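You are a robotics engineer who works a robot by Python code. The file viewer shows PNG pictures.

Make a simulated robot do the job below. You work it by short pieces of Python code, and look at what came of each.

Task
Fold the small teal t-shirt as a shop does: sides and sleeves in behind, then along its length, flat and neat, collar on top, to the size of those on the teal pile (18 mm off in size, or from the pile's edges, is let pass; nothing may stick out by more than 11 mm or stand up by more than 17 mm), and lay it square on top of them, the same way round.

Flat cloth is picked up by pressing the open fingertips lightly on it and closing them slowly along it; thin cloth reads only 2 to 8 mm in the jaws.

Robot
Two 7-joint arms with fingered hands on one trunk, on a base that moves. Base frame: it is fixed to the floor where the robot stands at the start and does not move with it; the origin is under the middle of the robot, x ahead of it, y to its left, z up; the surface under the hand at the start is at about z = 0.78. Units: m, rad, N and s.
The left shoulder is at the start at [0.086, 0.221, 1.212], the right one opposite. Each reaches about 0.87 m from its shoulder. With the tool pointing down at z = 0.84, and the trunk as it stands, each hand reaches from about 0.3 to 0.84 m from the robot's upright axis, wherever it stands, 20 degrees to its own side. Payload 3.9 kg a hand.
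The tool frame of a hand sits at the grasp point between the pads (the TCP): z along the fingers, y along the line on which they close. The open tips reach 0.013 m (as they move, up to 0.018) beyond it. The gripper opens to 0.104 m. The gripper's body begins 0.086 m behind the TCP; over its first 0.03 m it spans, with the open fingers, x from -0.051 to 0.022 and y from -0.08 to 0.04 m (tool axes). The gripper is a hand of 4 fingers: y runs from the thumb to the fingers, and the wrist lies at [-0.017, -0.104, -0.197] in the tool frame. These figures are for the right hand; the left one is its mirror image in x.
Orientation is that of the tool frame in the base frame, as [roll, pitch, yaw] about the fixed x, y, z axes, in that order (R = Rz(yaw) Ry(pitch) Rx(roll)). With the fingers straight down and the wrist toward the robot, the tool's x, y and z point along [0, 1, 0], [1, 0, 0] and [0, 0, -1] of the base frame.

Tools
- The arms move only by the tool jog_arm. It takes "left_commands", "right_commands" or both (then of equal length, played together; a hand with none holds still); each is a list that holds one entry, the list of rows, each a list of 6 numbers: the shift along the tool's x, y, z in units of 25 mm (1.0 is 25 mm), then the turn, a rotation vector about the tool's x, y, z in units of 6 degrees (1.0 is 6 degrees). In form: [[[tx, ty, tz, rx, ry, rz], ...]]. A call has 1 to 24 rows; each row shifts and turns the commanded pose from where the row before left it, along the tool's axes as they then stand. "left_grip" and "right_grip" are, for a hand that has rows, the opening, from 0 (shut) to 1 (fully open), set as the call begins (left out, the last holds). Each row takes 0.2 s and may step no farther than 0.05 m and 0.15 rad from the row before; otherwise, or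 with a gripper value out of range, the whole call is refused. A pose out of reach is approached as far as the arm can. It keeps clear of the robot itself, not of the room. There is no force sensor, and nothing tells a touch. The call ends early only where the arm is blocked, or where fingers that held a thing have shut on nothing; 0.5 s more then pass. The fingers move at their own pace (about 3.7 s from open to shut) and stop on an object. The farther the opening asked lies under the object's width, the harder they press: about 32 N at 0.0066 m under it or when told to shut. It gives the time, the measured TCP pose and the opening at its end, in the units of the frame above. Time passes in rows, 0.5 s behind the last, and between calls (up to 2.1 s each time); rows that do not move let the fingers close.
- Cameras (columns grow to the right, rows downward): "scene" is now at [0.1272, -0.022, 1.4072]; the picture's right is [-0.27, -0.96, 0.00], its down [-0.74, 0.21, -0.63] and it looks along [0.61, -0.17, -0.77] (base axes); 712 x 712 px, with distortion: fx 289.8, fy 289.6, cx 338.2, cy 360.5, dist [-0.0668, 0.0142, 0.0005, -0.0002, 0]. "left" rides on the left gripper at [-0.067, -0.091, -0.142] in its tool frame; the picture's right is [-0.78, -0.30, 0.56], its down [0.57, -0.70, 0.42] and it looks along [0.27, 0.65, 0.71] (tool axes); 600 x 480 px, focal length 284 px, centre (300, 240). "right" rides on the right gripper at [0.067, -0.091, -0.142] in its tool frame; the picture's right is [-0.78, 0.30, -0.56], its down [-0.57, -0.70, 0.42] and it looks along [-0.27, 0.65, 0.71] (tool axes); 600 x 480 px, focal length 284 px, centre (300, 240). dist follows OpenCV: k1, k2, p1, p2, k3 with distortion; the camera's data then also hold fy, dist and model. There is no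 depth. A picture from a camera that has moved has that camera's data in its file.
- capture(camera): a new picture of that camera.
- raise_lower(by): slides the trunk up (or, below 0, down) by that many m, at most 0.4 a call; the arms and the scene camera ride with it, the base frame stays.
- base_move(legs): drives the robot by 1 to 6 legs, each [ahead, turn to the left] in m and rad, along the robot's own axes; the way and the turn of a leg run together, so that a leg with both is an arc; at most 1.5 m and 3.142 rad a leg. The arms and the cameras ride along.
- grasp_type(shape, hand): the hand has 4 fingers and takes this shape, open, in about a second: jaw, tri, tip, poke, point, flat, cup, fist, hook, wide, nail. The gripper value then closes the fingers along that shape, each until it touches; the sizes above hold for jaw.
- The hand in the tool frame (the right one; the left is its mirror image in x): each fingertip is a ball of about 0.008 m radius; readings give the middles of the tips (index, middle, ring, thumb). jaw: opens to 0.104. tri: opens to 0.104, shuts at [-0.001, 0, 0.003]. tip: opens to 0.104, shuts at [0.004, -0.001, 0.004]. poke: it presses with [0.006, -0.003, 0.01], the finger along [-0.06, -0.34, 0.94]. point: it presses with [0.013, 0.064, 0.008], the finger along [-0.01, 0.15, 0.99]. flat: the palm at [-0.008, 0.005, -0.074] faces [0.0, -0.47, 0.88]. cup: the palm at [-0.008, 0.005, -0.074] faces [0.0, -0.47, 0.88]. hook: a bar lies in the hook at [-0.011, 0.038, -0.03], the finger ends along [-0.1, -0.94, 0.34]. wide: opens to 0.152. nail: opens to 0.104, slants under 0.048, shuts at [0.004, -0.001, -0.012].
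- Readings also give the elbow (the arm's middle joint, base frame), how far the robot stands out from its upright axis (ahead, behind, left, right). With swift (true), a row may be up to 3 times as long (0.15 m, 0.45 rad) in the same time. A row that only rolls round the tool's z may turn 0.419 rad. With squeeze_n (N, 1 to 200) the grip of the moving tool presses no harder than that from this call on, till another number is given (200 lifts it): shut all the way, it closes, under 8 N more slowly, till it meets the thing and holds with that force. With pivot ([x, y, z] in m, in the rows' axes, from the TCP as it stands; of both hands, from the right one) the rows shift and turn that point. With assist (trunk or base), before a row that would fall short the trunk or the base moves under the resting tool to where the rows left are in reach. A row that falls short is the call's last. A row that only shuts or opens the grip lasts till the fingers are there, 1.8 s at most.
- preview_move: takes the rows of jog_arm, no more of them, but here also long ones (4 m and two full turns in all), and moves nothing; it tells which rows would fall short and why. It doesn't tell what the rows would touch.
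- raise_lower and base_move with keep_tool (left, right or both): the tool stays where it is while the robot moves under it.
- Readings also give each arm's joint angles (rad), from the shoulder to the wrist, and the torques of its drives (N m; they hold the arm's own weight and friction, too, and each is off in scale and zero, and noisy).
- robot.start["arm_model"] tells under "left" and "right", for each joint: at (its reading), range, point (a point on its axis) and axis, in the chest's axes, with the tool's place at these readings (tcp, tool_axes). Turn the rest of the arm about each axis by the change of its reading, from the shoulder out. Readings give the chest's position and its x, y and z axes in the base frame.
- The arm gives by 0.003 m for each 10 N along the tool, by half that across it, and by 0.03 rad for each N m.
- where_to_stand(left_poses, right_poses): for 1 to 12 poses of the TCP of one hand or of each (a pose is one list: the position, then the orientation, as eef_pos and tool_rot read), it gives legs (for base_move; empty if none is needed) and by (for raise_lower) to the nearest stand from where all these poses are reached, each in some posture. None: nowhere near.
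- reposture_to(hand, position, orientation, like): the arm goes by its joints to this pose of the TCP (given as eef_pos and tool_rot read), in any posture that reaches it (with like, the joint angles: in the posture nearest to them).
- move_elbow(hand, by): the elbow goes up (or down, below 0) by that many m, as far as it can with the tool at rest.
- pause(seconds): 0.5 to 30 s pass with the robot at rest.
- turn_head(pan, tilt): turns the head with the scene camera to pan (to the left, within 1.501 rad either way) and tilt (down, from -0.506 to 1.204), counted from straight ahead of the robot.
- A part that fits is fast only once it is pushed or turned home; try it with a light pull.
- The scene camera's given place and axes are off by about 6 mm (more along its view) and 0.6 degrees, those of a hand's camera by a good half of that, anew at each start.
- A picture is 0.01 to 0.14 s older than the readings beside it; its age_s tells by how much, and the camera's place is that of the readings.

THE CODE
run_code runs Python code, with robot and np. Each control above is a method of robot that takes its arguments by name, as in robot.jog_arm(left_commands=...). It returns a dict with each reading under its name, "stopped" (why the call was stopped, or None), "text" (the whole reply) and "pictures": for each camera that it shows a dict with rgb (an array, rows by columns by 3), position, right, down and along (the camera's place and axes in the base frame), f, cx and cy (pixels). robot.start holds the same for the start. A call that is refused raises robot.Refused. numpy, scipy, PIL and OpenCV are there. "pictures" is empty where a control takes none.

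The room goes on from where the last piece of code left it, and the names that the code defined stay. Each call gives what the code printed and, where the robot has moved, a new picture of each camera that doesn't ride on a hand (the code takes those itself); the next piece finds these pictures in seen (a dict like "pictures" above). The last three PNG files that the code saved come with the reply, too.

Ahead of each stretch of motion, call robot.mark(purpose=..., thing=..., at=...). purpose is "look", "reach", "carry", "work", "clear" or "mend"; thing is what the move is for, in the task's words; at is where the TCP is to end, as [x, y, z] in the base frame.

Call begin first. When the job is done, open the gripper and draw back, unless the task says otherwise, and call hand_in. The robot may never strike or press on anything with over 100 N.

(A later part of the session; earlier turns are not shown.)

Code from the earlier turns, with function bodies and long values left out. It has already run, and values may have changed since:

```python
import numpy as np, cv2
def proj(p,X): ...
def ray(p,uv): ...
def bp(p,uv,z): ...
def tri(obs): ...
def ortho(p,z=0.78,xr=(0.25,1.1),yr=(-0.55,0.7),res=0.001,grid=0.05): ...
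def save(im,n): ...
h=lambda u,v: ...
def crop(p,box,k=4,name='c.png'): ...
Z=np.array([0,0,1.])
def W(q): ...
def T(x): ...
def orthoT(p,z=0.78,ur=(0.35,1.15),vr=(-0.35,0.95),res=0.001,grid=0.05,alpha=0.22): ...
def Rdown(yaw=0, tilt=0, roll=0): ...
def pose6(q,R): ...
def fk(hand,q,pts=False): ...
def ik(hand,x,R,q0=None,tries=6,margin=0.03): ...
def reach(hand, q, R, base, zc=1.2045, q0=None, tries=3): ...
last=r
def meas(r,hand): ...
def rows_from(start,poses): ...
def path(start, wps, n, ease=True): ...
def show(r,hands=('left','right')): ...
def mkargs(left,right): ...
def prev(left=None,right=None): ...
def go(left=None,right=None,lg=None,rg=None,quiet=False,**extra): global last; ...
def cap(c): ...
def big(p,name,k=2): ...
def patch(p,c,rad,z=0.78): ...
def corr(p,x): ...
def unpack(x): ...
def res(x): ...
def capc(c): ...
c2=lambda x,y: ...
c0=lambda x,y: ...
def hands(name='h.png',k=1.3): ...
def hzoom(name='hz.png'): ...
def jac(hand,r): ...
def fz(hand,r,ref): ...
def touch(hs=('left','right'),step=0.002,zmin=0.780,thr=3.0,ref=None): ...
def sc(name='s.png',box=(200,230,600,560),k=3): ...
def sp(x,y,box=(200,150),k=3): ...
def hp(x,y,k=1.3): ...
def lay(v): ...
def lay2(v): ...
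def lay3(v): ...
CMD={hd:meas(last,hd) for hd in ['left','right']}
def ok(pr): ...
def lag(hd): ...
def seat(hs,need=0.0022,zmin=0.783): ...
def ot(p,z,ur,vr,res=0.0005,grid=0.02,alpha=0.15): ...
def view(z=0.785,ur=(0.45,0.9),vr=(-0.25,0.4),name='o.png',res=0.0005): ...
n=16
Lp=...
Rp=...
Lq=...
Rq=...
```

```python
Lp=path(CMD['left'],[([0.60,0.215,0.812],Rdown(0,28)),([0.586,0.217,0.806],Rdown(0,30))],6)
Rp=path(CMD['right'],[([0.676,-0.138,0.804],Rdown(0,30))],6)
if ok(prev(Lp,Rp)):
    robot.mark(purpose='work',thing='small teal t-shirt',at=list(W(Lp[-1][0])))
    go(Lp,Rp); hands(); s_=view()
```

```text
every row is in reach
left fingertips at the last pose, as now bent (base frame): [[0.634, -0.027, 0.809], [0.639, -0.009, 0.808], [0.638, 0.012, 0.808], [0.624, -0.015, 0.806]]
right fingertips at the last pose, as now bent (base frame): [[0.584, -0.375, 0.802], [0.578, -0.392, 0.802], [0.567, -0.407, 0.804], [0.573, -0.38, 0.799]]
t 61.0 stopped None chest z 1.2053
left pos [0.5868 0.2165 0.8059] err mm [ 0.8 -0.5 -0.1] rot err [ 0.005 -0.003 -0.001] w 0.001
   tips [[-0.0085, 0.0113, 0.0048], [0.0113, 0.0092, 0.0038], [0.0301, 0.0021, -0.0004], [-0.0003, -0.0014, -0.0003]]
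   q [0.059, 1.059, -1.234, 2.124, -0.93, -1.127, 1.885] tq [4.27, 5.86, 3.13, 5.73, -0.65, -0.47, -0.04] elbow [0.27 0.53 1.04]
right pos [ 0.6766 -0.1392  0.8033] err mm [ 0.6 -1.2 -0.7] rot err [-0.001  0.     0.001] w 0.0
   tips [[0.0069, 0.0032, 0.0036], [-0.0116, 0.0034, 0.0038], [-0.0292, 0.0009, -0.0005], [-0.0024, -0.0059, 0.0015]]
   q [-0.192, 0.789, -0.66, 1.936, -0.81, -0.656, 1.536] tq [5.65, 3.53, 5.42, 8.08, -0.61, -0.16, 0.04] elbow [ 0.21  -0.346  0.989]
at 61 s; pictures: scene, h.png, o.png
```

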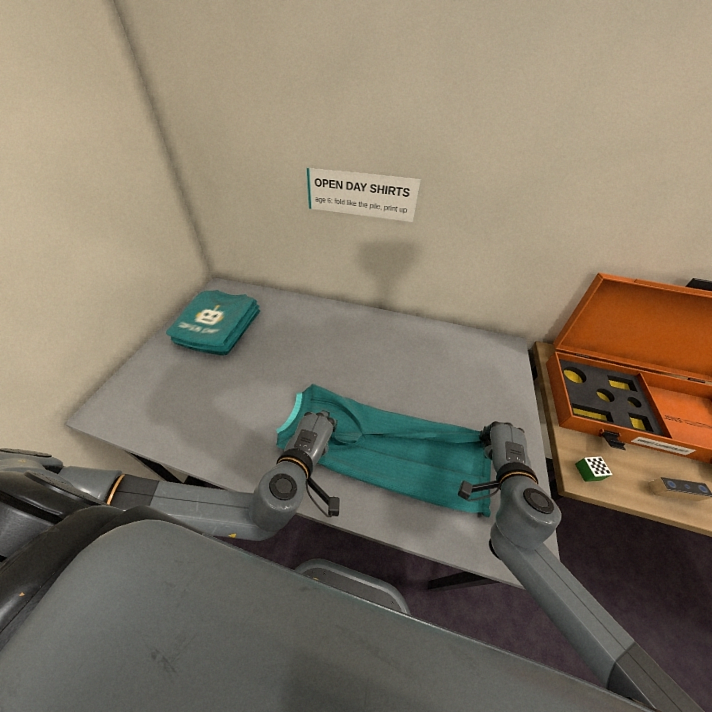

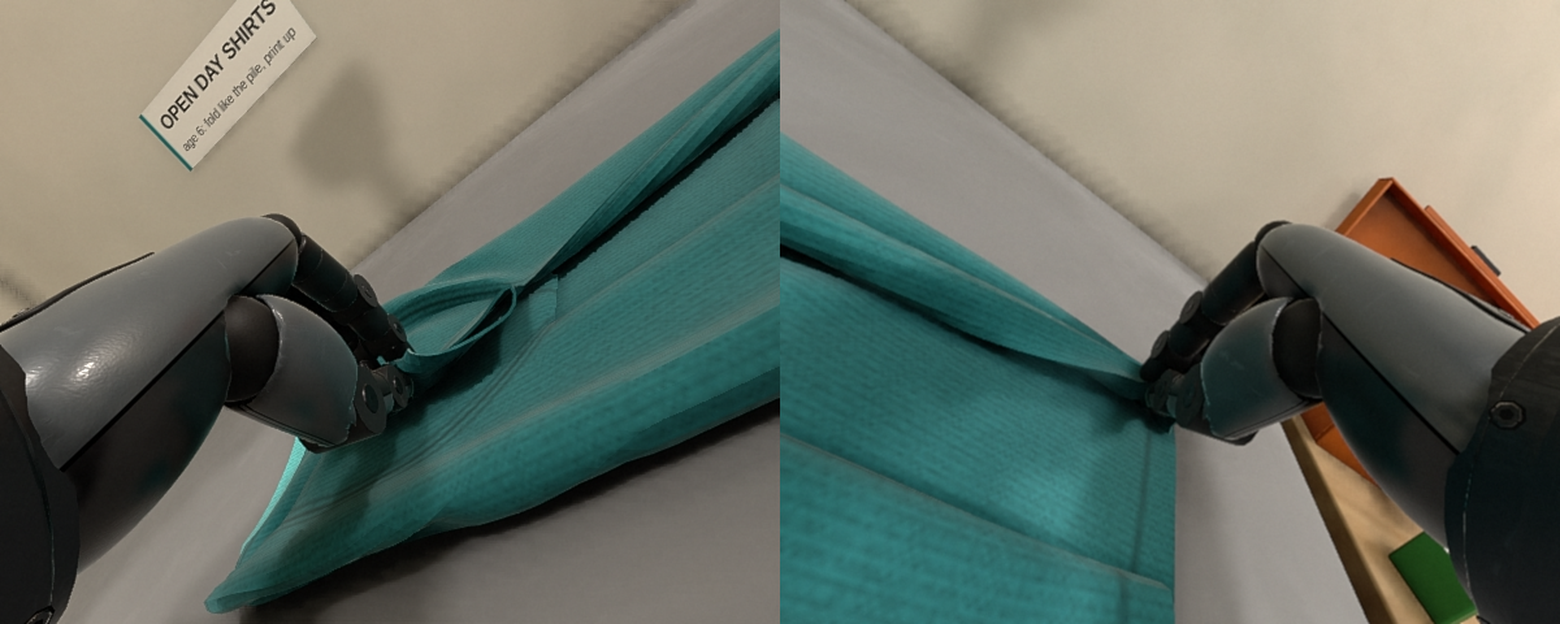

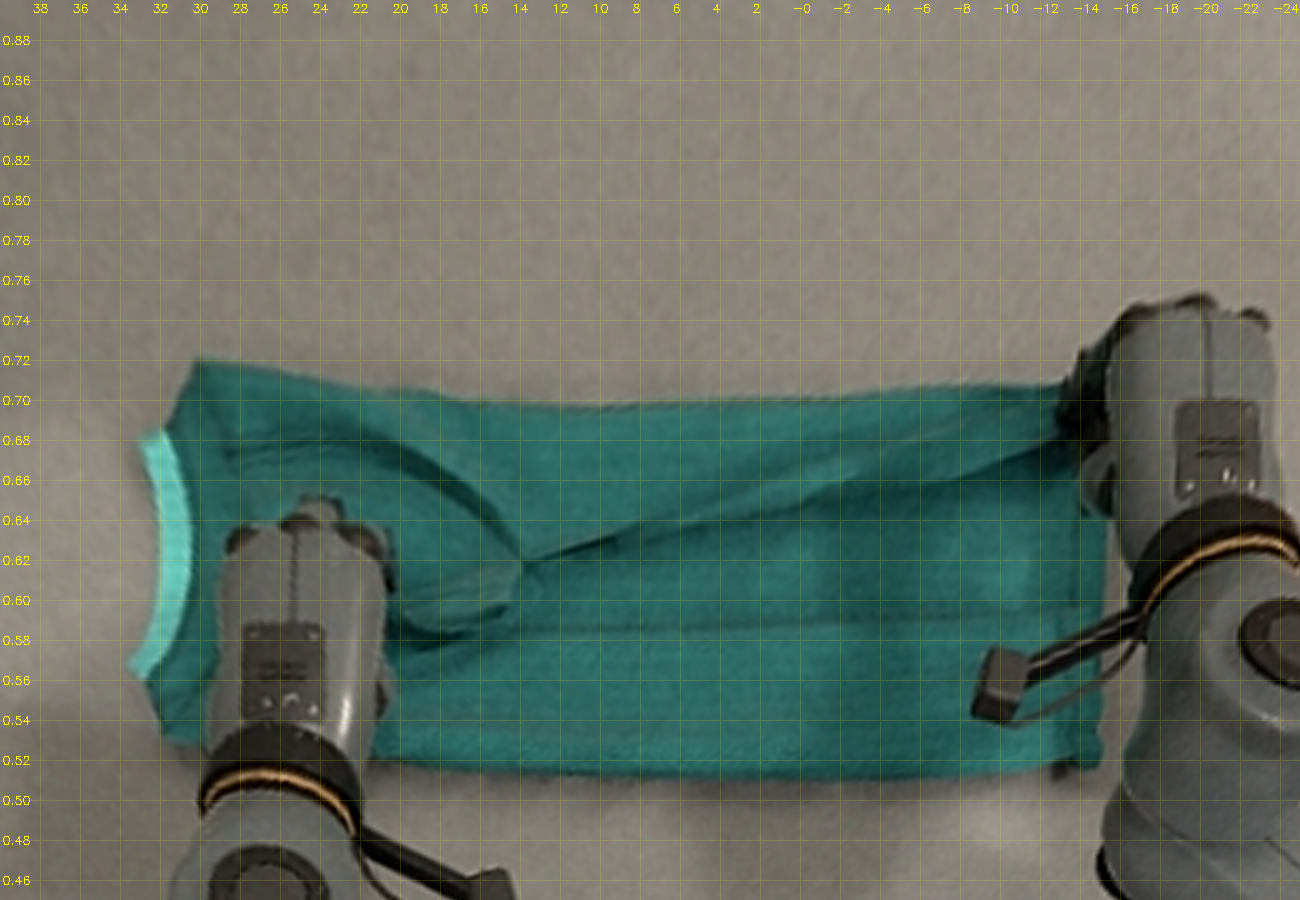

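```python
Lp=path(CMD['left'],[([0.63,0.208,0.85],Rdown(0,24)),([0.68,0.202,0.895],Rdown(0,15)),([0.735,0.20,0.925],Rdown(0,8)),([0.755,0.20,0.908],Rdown(0,8))],11)
Rp=path(CMD['right'],[([0.695,-0.137,0.82],Rdown(0,15)),([0.715,-0.137,0.826],Rdown(0,10)),([0.724,-0.137,0.822],Rdown(0,10))],11)
Lq=path(Lp[-1],[([0.722,0.199,0.92],Rdown(0,10)),([0.69,0.198,0.894],Rdown(0,15)),([0.64,0.197,0.845],Rdown(0,22)),([0.612,0.197,0.818],Rdown(0,27))],13)
Rq=path(Rp[-1],[([0.71,-0.136,0.826],Rdown(0,12)),([0.693,-0.135,0.818],Rdown(0,18)),([0.676,-0.135,0.805],Rdown(0,28))],13)
if ok(prev(Lp+Lq,Rp+Rq)):
    robot.mark(purpose='mend',thing='small teal t-shirt',at=list(W(Lq[-1][0])))
    go(Lp+Lq,Rp+Rq); hands(); s_=view()
```

```text
every row is in reach
left fingertips at the last pose, as now bent (base frame): [[0.651, -0.056, 0.819], [0.656, -0.037, 0.819], [0.655, -0.017, 0.819], [0.641, -0.043, 0.817]]
right fingertips at the last pose, as now bent (base frame): [[0.585, -0.372, 0.802], [0.579, -0.389, 0.803], [0.569, -0.404, 0.805], [0.574, -0.377, 0.8]]
t 66.6 stopped None chest z 1.2041
left pos [0.613  0.1963 0.8182] err mm [ 1.  -0.7  0.2] rot err [0.003 0.004 0.002] w 0.0009
   tips [[-0.0079, 0.0113, 0.0041], [0.0113, 0.0092, 0.0038], [0.0301, 0.0021, -0.0004], [-0.0003, -0.0014, -0.0003]]
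   q [0.148, 0.998, -1.22, 2.147, -0.745, -1.155, 1.747] tq [6.17, 5.91, 4.13, 6.7, -0.82, -0.08, 0.01] elbow [0.294 0.518 1.028]
right pos [ 0.6767 -0.1359  0.8042] err mm [ 0.7 -0.9 -0.8] rot err [ 0.002  0.004 -0.001] w 0.0
   tips [[0.0069, 0.0032, 0.0036], [-0.0106, 0.0048, 0.0038], [-0.0292, 0.0009, -0.0005], [-0.0016, -0.005, 0.0026]]
   q [-0.162, 0.813, -0.688, 1.965, -0.716, -0.703, 1.484] tq [6.64, 3.49, 5.04, 8.37, -0.75, 0.07, 0.08] elbow [ 0.218 -0.351  0.992]
at 67 s; pictures: scene, h.png, o.png
```

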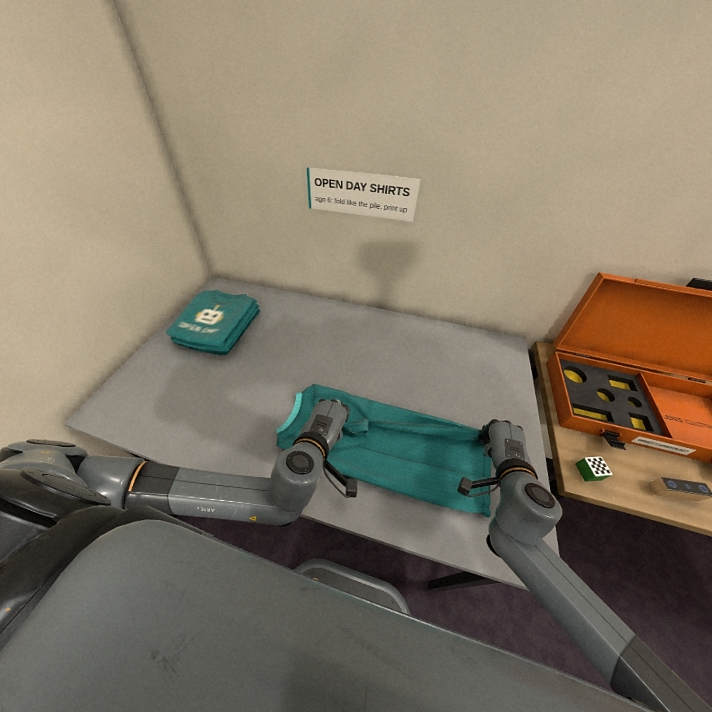

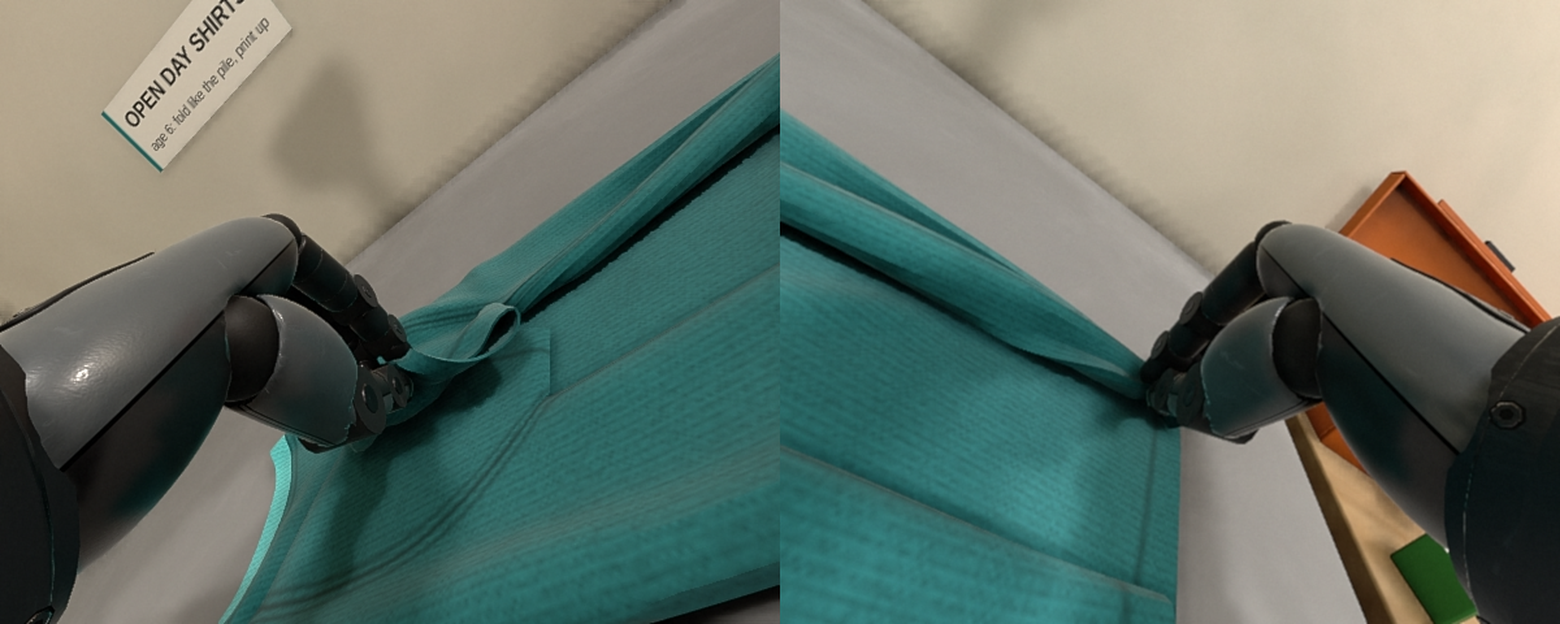

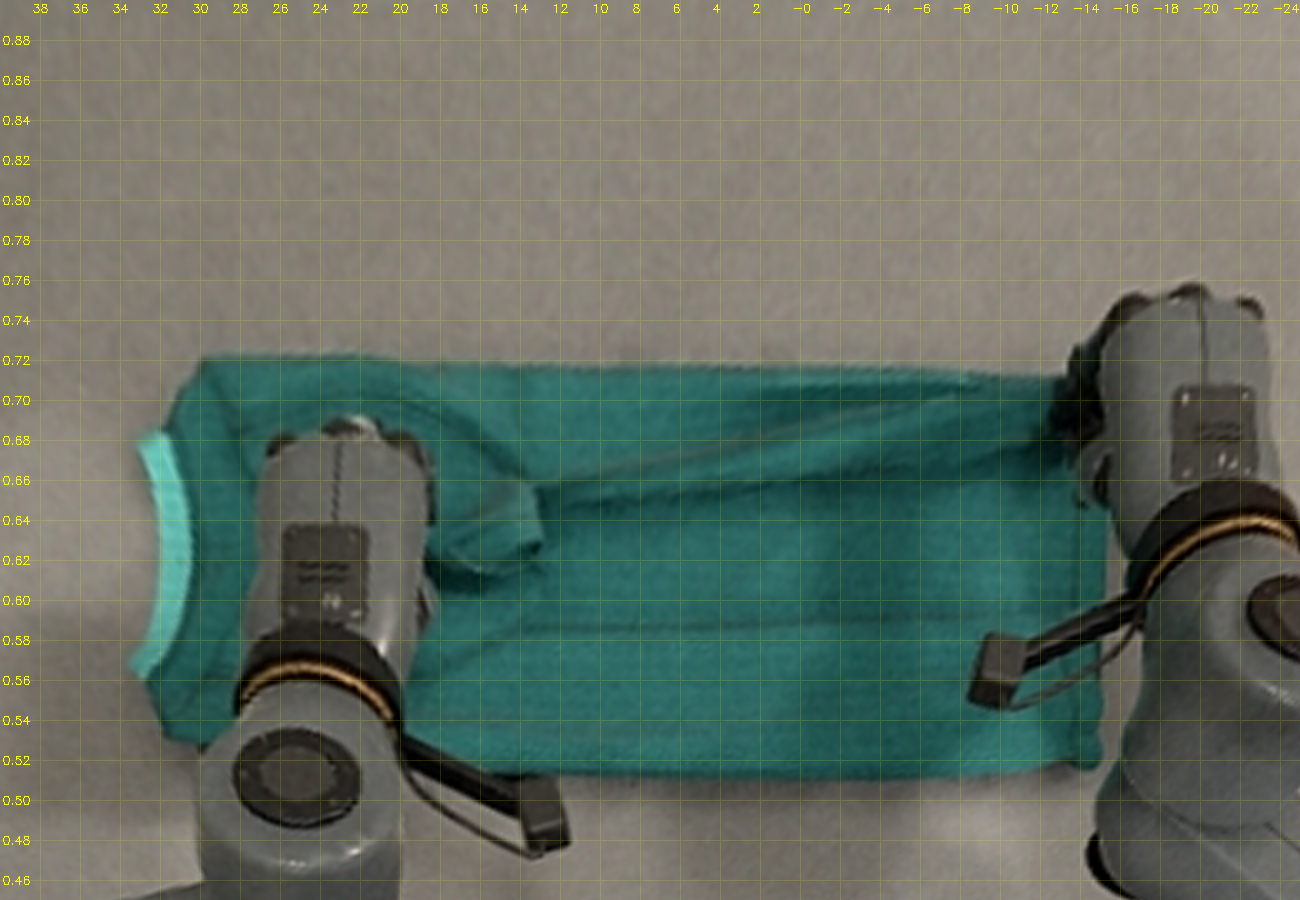

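```python
Rp=path(CMD['right'],[([0.662,-0.136,0.805],Rdown(0,24)),([0.64,-0.14,0.812],Rdown(0,20))],6)
robot.mark(purpose='clear',thing='small teal t-shirt',at=list(W(Rp[-1][0])))
go(None,[CMD['right']],rg=0.2,quiet=True)
hzoom('h0.png')
go(None,Rp); hands(); s_=view()
```

```text
t 69.2 stopped None chest z 1.2041
left pos [0.6133 0.1964 0.8184] err mm [ 1.3 -0.6  0.4] rot err [ 0.006 -0.005  0.001] w 0.0009
   tips [[-0.0079, 0.0113, 0.0041], [0.0113, 0.0092, 0.0038], [0.0301, 0.0021, -0.0004], [-0.0003, -0.0014, -0.0003]]
   q [0.148, 0.995, -1.222, 2.143, -0.757, -1.155, 1.751] tq [5.79, 4.71, 3.78, 6.1, -0.89, -0.18, 0.01] elbow [0.294 0.518 1.028]
right pos [ 0.6409 -0.1411  0.8113] err mm [ 0.9 -1.1 -0.7] rot err [-0.002 -0.001 -0.   ] w 0.0217
   tips [[0.0083, 0.0177, 0.0036], [-0.011, 0.0173, 0.0042], [-0.0305, 0.0183, 0.0003], [0.0007, -0.02, 0.0024]]
   q [-0.194, 0.927, -0.705, 2.135, -0.485, -0.826, 1.353] tq [5.31, 3.97, 5.49, 8.54, -0.96, 0.33, 0.06] elbow [ 0.212 -0.374  1.016]
at 69 s; pictures: scene, h0.png, h.png, o.png
```

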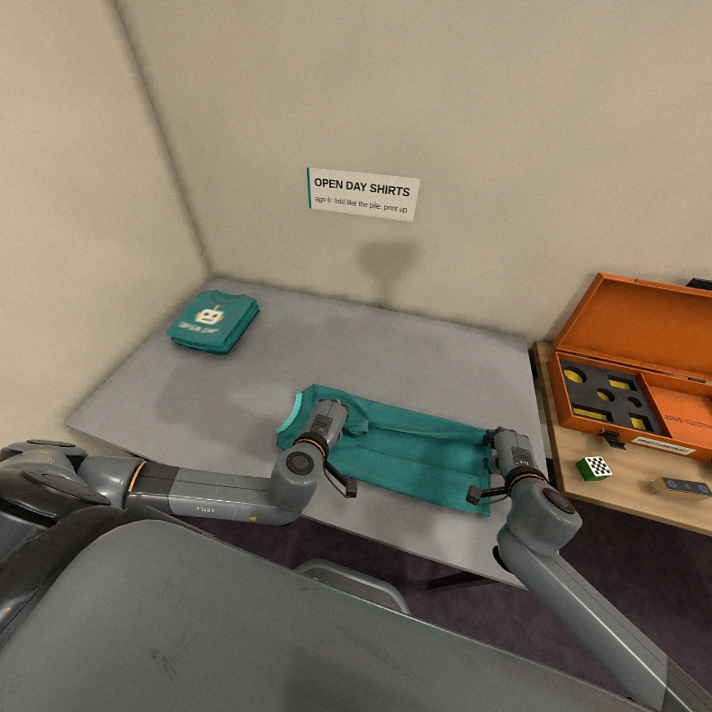

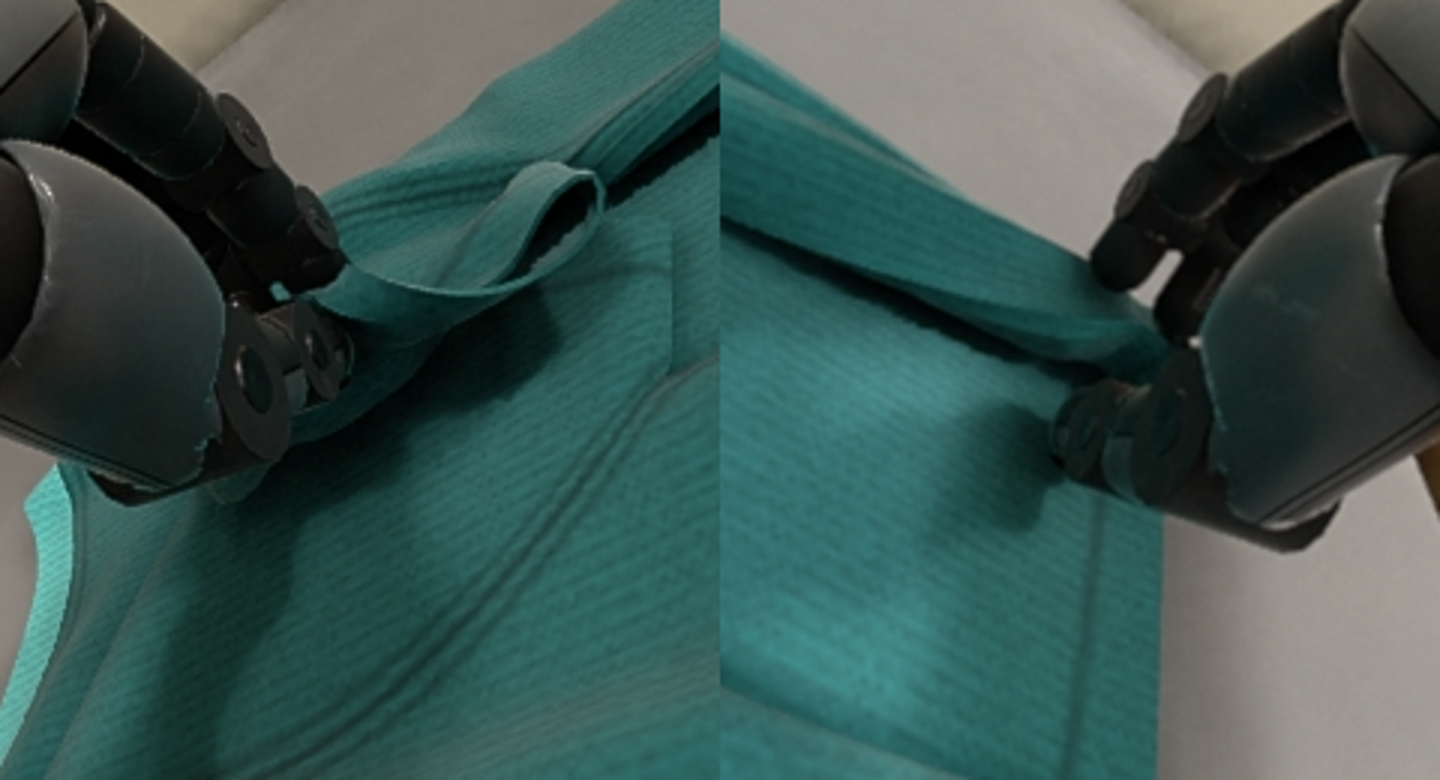

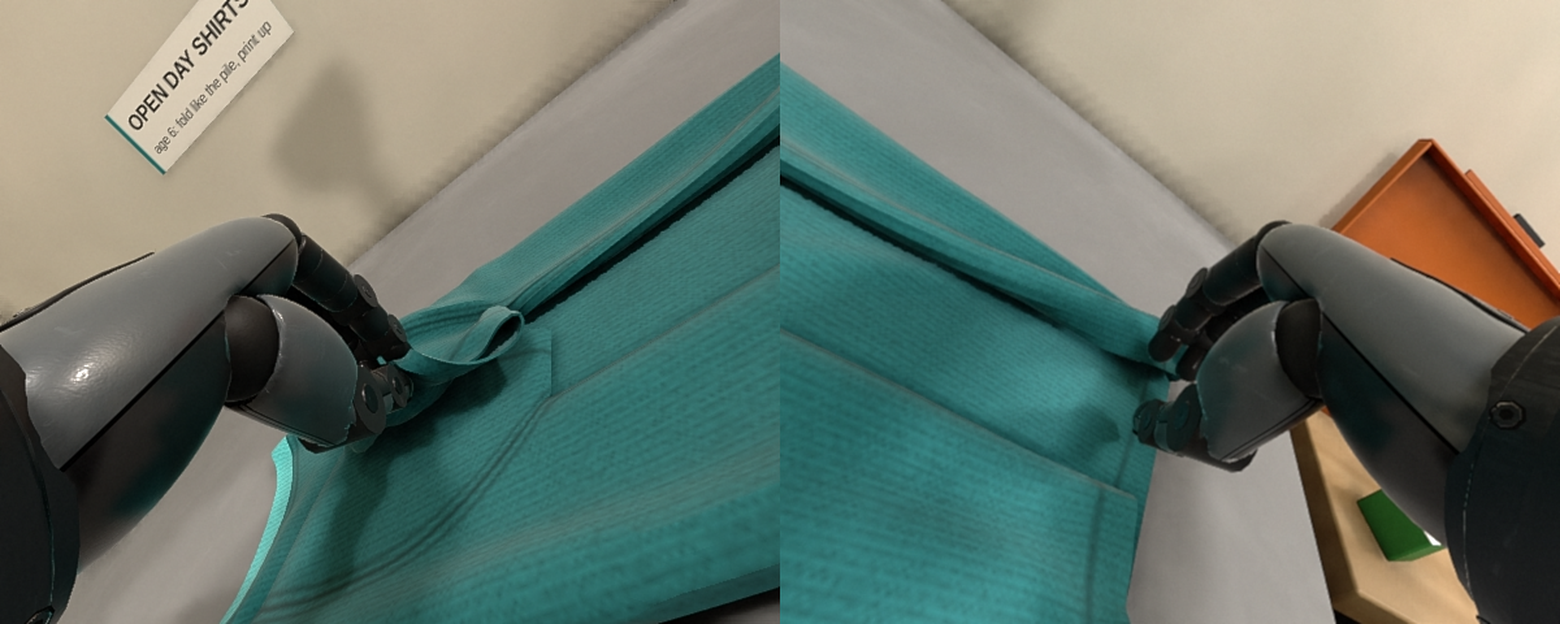

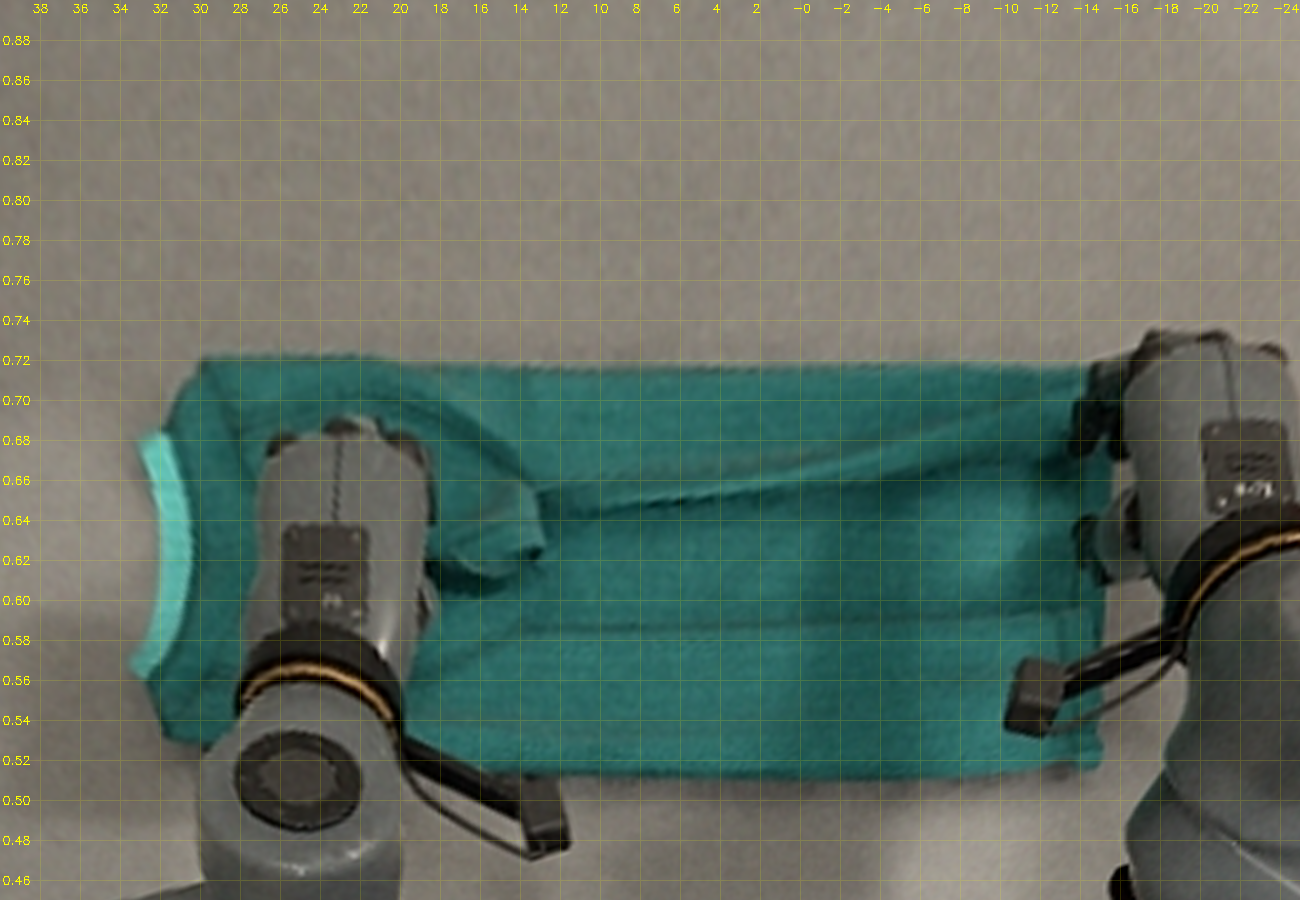

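```python
Lp=path(CMD['left'],[([0.598,0.199,0.806],Rdown(0,30))],4)
Rp=path(CMD['right'],[([0.64,-0.185,0.825],Rdown(0,10))],4)
robot.mark(purpose='work',thing='small teal t-shirt',at=list(W(Lp[-1][0])))
go(Lp,Rp,quiet=True)
robot.mark(purpose='clear',thing='small teal t-shirt',at=list(W([0.56,0.30,0.86])))
go([CMD['left']],None,lg=0.2,quiet=True)
Lp=path(CMD['left'],[([0.575,0.202,0.81],Rdown(0,27)),([0.555,0.22,0.825],Rdown(0,22)),([0.56,0.28,0.85],Rdown(0,12)),([0.58,0.34,0.86],Rdown(0,5))],10)
if ok(prev(Lp,None)):
    go(Lp,None)
hands(); s_=view()
```

```text
every row is in reach
left fingertips at the last pose, as now bent (base frame): [[0.678, 0.088, 0.859], [0.685, 0.105, 0.859], [0.691, 0.124, 0.861], [0.653, 0.106, 0.858]]
t 74.3 stopped None chest z 1.205
left pos [0.5816 0.3402 0.8602] err mm [1.6 0.2 0.2] rot err [-0.    -0.005 -0.003] w 0.0197
   tips [[-0.0082, 0.0173, 0.0034], [0.011, 0.0185, 0.0042], [0.0312, 0.0176, 0.0011], [0.0005, -0.0183, 0.0032]]
   q [0.079, 1.744, -0.976, 2.456, -0.105, -0.768, 1.763] tq [5.96, 10.27, 4.64, 3.23, -0.63, -0.19, -0.07] elbow [0.269 0.581 1.232]
right pos [ 0.641  -0.186   0.8247] err mm [ 1.  -1.  -0.3] rot err [-0.003 -0.002 -0.002] w 0.0217
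   tips [[0.0083, 0.0177, 0.0036], [-0.011, 0.0173, 0.0042], [-0.0305, 0.0183, 0.0003], [0.0007, -0.02, 0.0024]]
   q [-0.133, 1.147, -0.644, 2.224, -0.068, -0.867, 1.25] tq [6.52, 5.63, 6.82, 6.76, -1.01, 0.35, 0.07] elbow [ 0.235 -0.411  1.069]
at 74 s; pictures: scene, h.png, o.png
```

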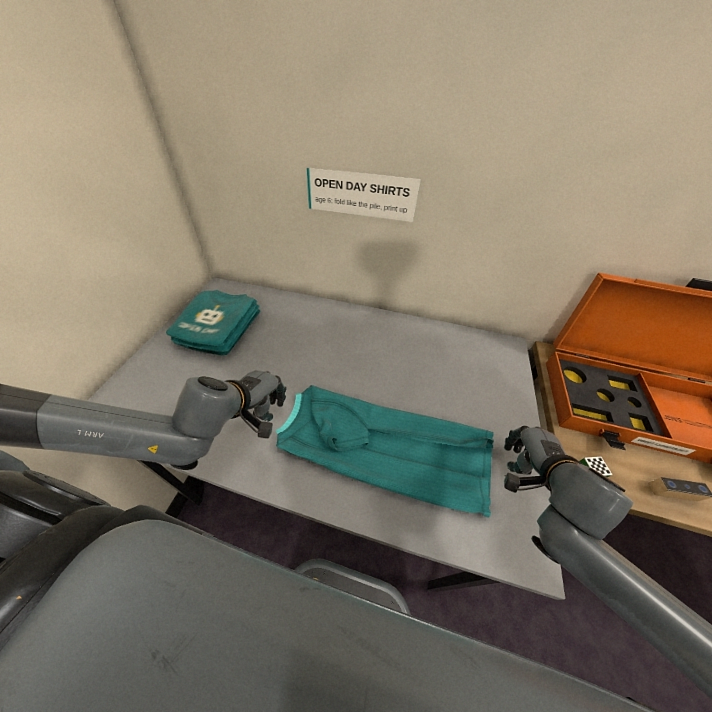

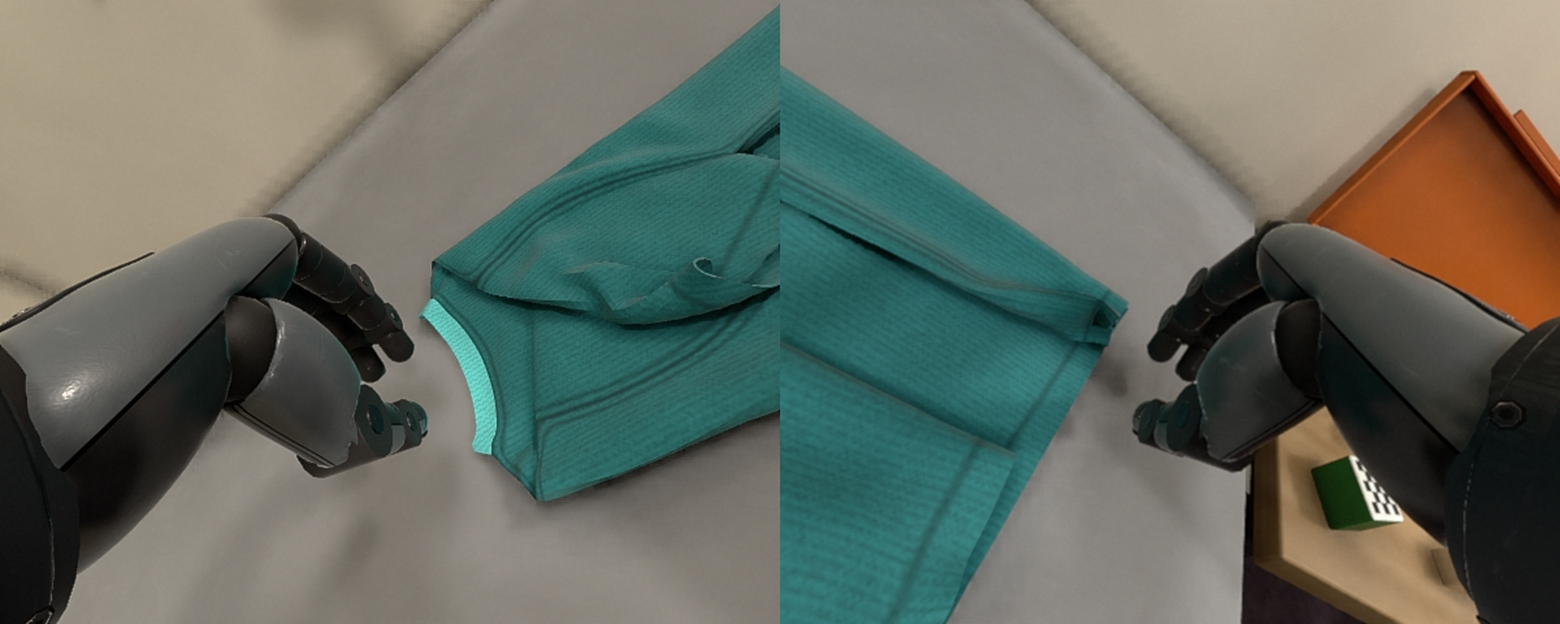

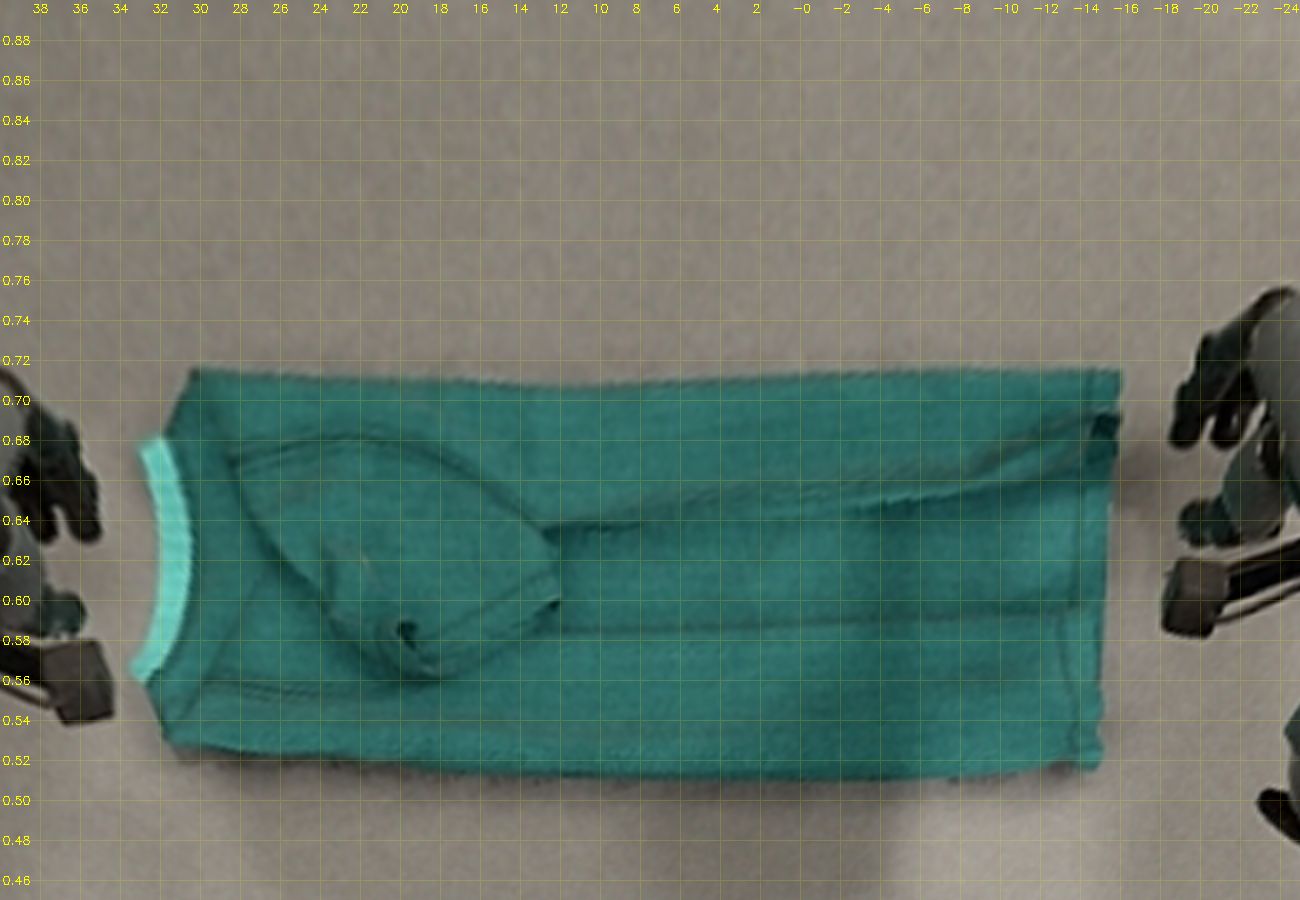

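```python
a,b=capc('left'),capc('right'); s_=capc('scene')
crop(a,(310,80,600,400),4,'l.png'); crop(b,(0,100,290,400),4,'r.png')
def op(x,y,p,z=0.785,ur=(0.45,0.9),vr=(-0.25,0.4),res=0.0005): return proj(p,W([ur[1]-y*res,vr[1]-x*res,z]))
for o in [[(s_,op(405,623,s_)),(a,hp(703,259))],[(s_,op(1104,414,s_)),(b,hp(1104,305))],[(s_,op(1122,372,s_)),(b,hp(1128,304))],[(s_,op(192,370,s_)),(a,hp(434,261))],[(s_,op(165,738,s_)),(a,hp(538,499))],[(s_,op(233,462,s_)),(a,hp(478,288))],[(s_,op(1072,612,s_)),(b,hp(982,446))],[(s_,op(130,662,s_)),(a,hp(473,452))]]:
    X,e=tri(o); print(np.round(T(X),3),e)
```

```text
[0.575 0.193 0.814] [array([ 0. , -0.2]), array([0.6, 0.4])]
[ 0.675 -0.14   0.813] [array([-0.2,  0.1]), array([ 0.7, -0.1])]
[ 0.706 -0.156  0.796] [array([-0.1,  0. ]), array([0.1, 0. ])]
[0.704 0.298 0.8  ] [array([0.3, 0.3]), array([-0.9,  0. ])]
[0.526 0.313 0.797] [array([-0.1,  0. ]), array([ 0.1, -0.4])]
[0.668 0.283 0.784] [array([0.2, 0.4]), array([-1.2, -0.2])]
[ 0.582 -0.127  0.81 ] [array([0. , 0.3]), array([ 0.5, -1.3])]
[0.576 0.343 0.764] [array([-0.5,  0.7]), array([-0.8, -2.6])]
at 74 s; pictures: l.png, r.png
```

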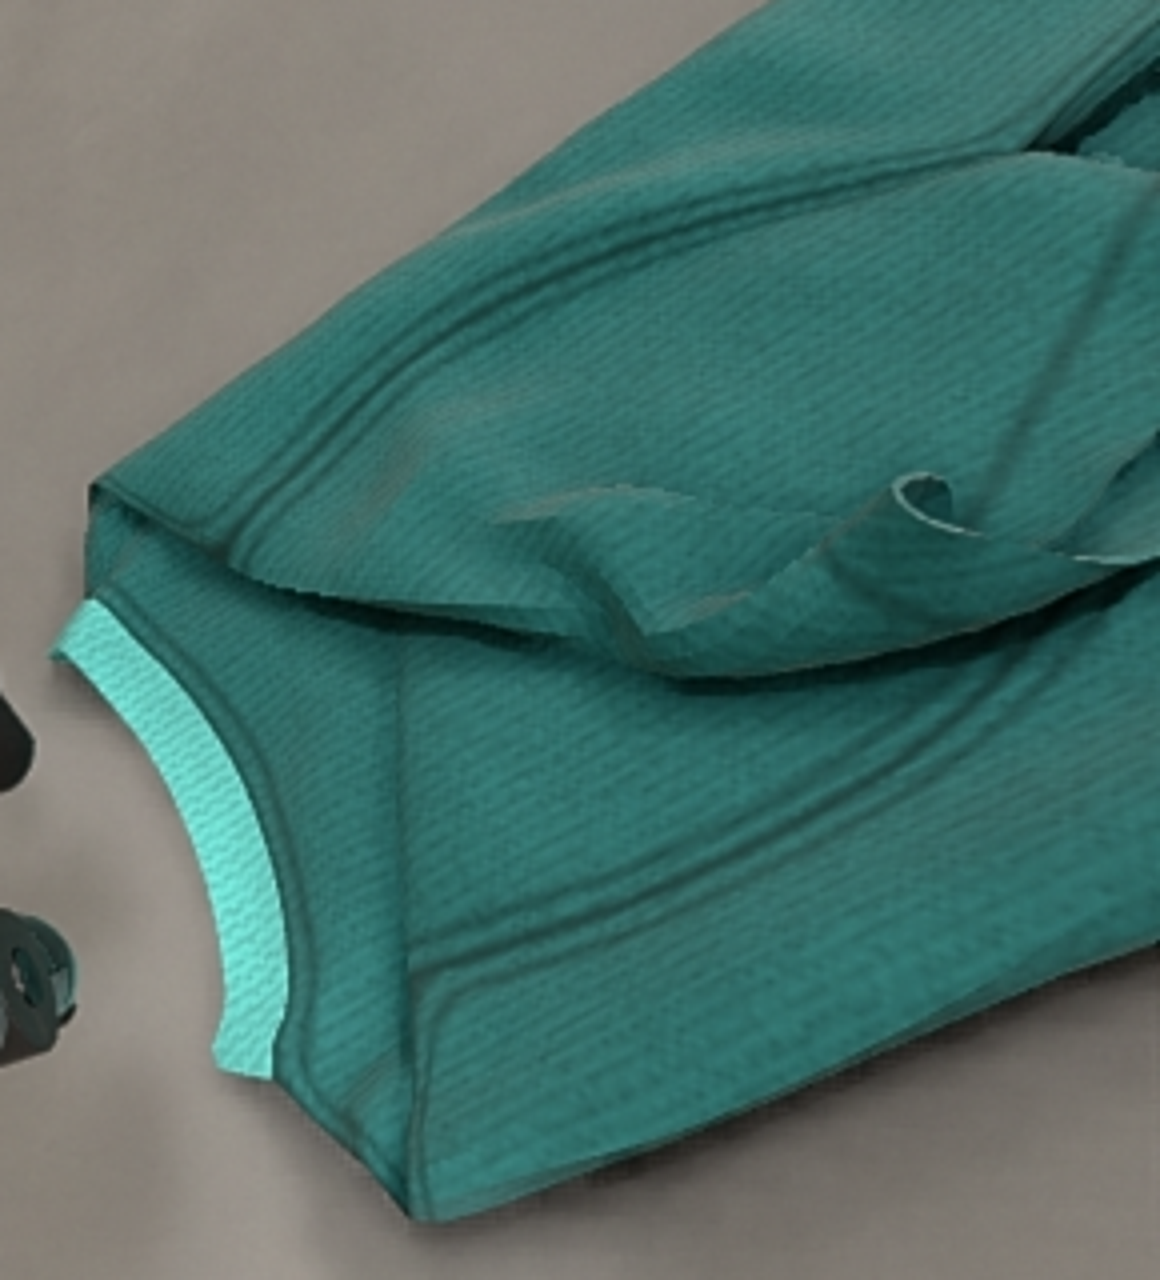

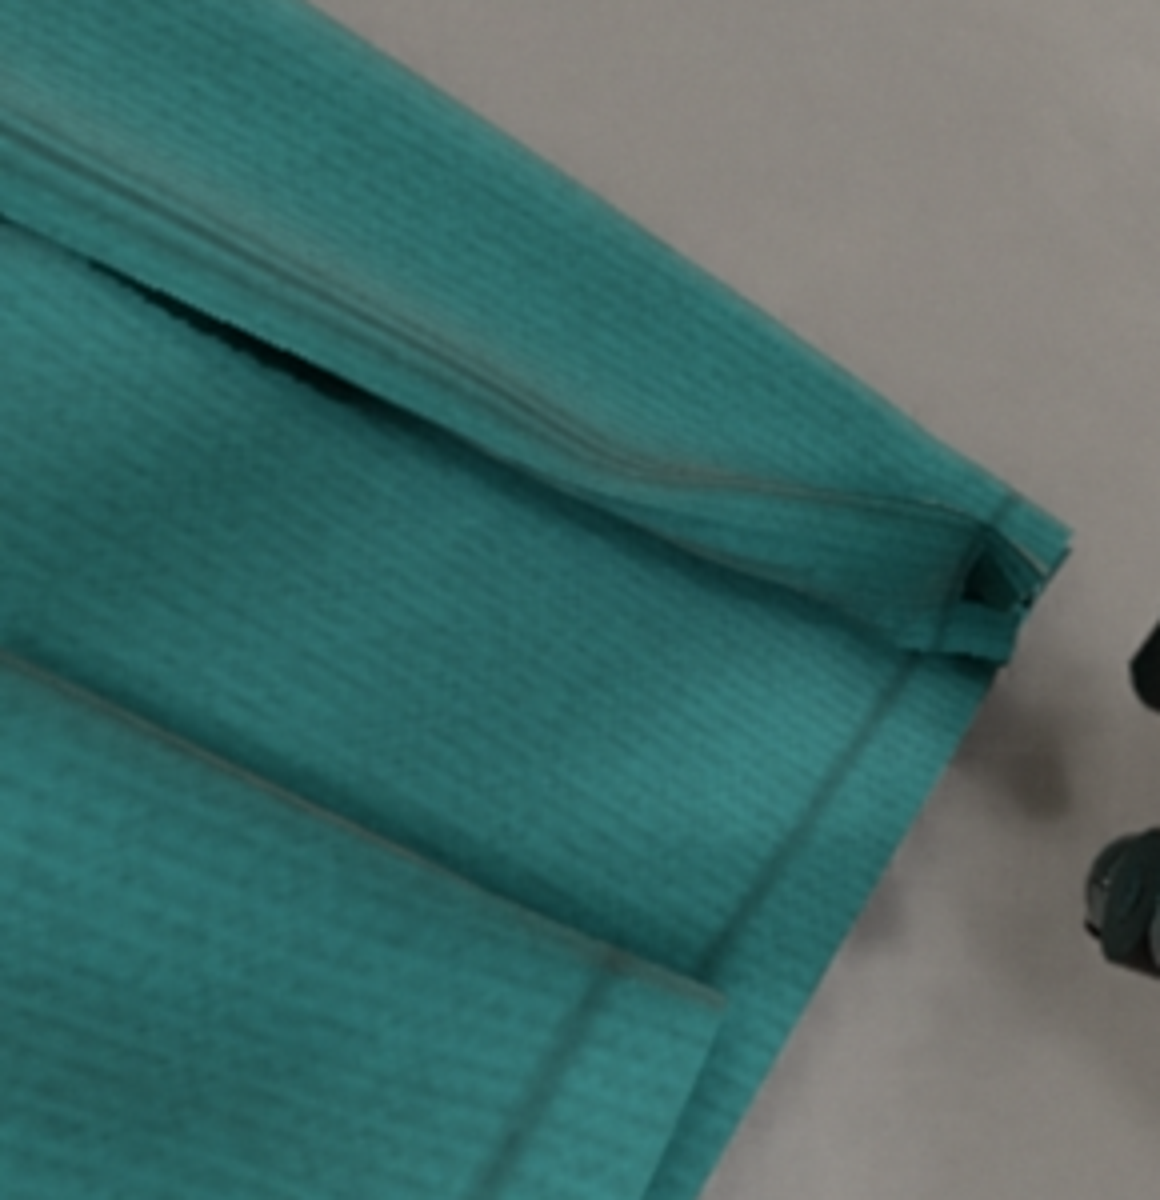

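```python
RL=Rdown(-15,-3); RR=Rdown(0,-3)
pl=np.array([0.614,0.187,0]); pr_=np.array([0.701,-0.134,0])
Lp=path(CMD['left'],[([0.61,0.26,0.858],Rdown(-8,0)),(pl+[0.004,0,0.83],RL),(pl+Z*0.806,RL)],11)
Rp=path(CMD['right'],[([0.685,-0.165,0.84],Rdown(0,2)),(pr_+[0.005,0,0.825],RR),(pr_+Z*0.806,RR)],11)
if ok(prev(Lp,Rp)):
    robot.mark(purpose='mend',thing='small teal t-shirt',at=list(W(Lp[-1][0])))
    go(Lp,Rp,lg=0.03,rg=0.03); ref0=last; hands(); hzoom()
```

```text
every row is in reach
left fingertips at the last pose, as now bent (base frame): [[0.65, -0.071, 0.801], [0.661, -0.056, 0.801], [0.673, -0.04, 0.804], [0.625, -0.042, 0.804]]
right fingertips at the last pose, as now bent (base frame): [[0.622, -0.384, 0.8], [0.615, -0.402, 0.8], [0.607, -0.421, 0.804], [0.583, -0.378, 0.803]]
t 77.0 stopped None chest z 1.2044
left pos [0.6152 0.1866 0.8058] err mm [ 1.2 -0.4 -0.2] rot err [ 0.003 -0.001 -0.   ] w 0.0018
   tips [[-0.0078, 0.0091, 0.0043], [0.0099, 0.0088, 0.0035], [0.0301, 0.0097, 0.0009], [0.0004, -0.0102, 0.0033]]
   q [0.489, 1.107, -1.237, 2.25, 0.211, -1.065, 1.253] tq [9.48, 6.14, 5.74, 4.59, -0.94, 0.24, 0.0] elbow [0.368 0.527 1.081]
right pos [ 0.7021 -0.1353  0.8056] err mm [ 1.1 -1.3 -0.4] rot err [ 0.002 -0.004 -0.004] w 0.0033
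   tips [[0.0086, 0.0091, 0.0048], [-0.0105, 0.0087, 0.0048], [-0.0294, 0.0101, 0.0009], [0.0005, -0.01, 0.0033]]
   q [0.305, 0.958, -0.829, 2.011, 0.333, -1.112, 1.066] tq [11.07, 4.45, 7.93, 6.23, -1.16, 0.51, 0.03] elbow [ 0.339 -0.374  1.038]
at 77 s; pictures: scene, h.png, hz.png
```

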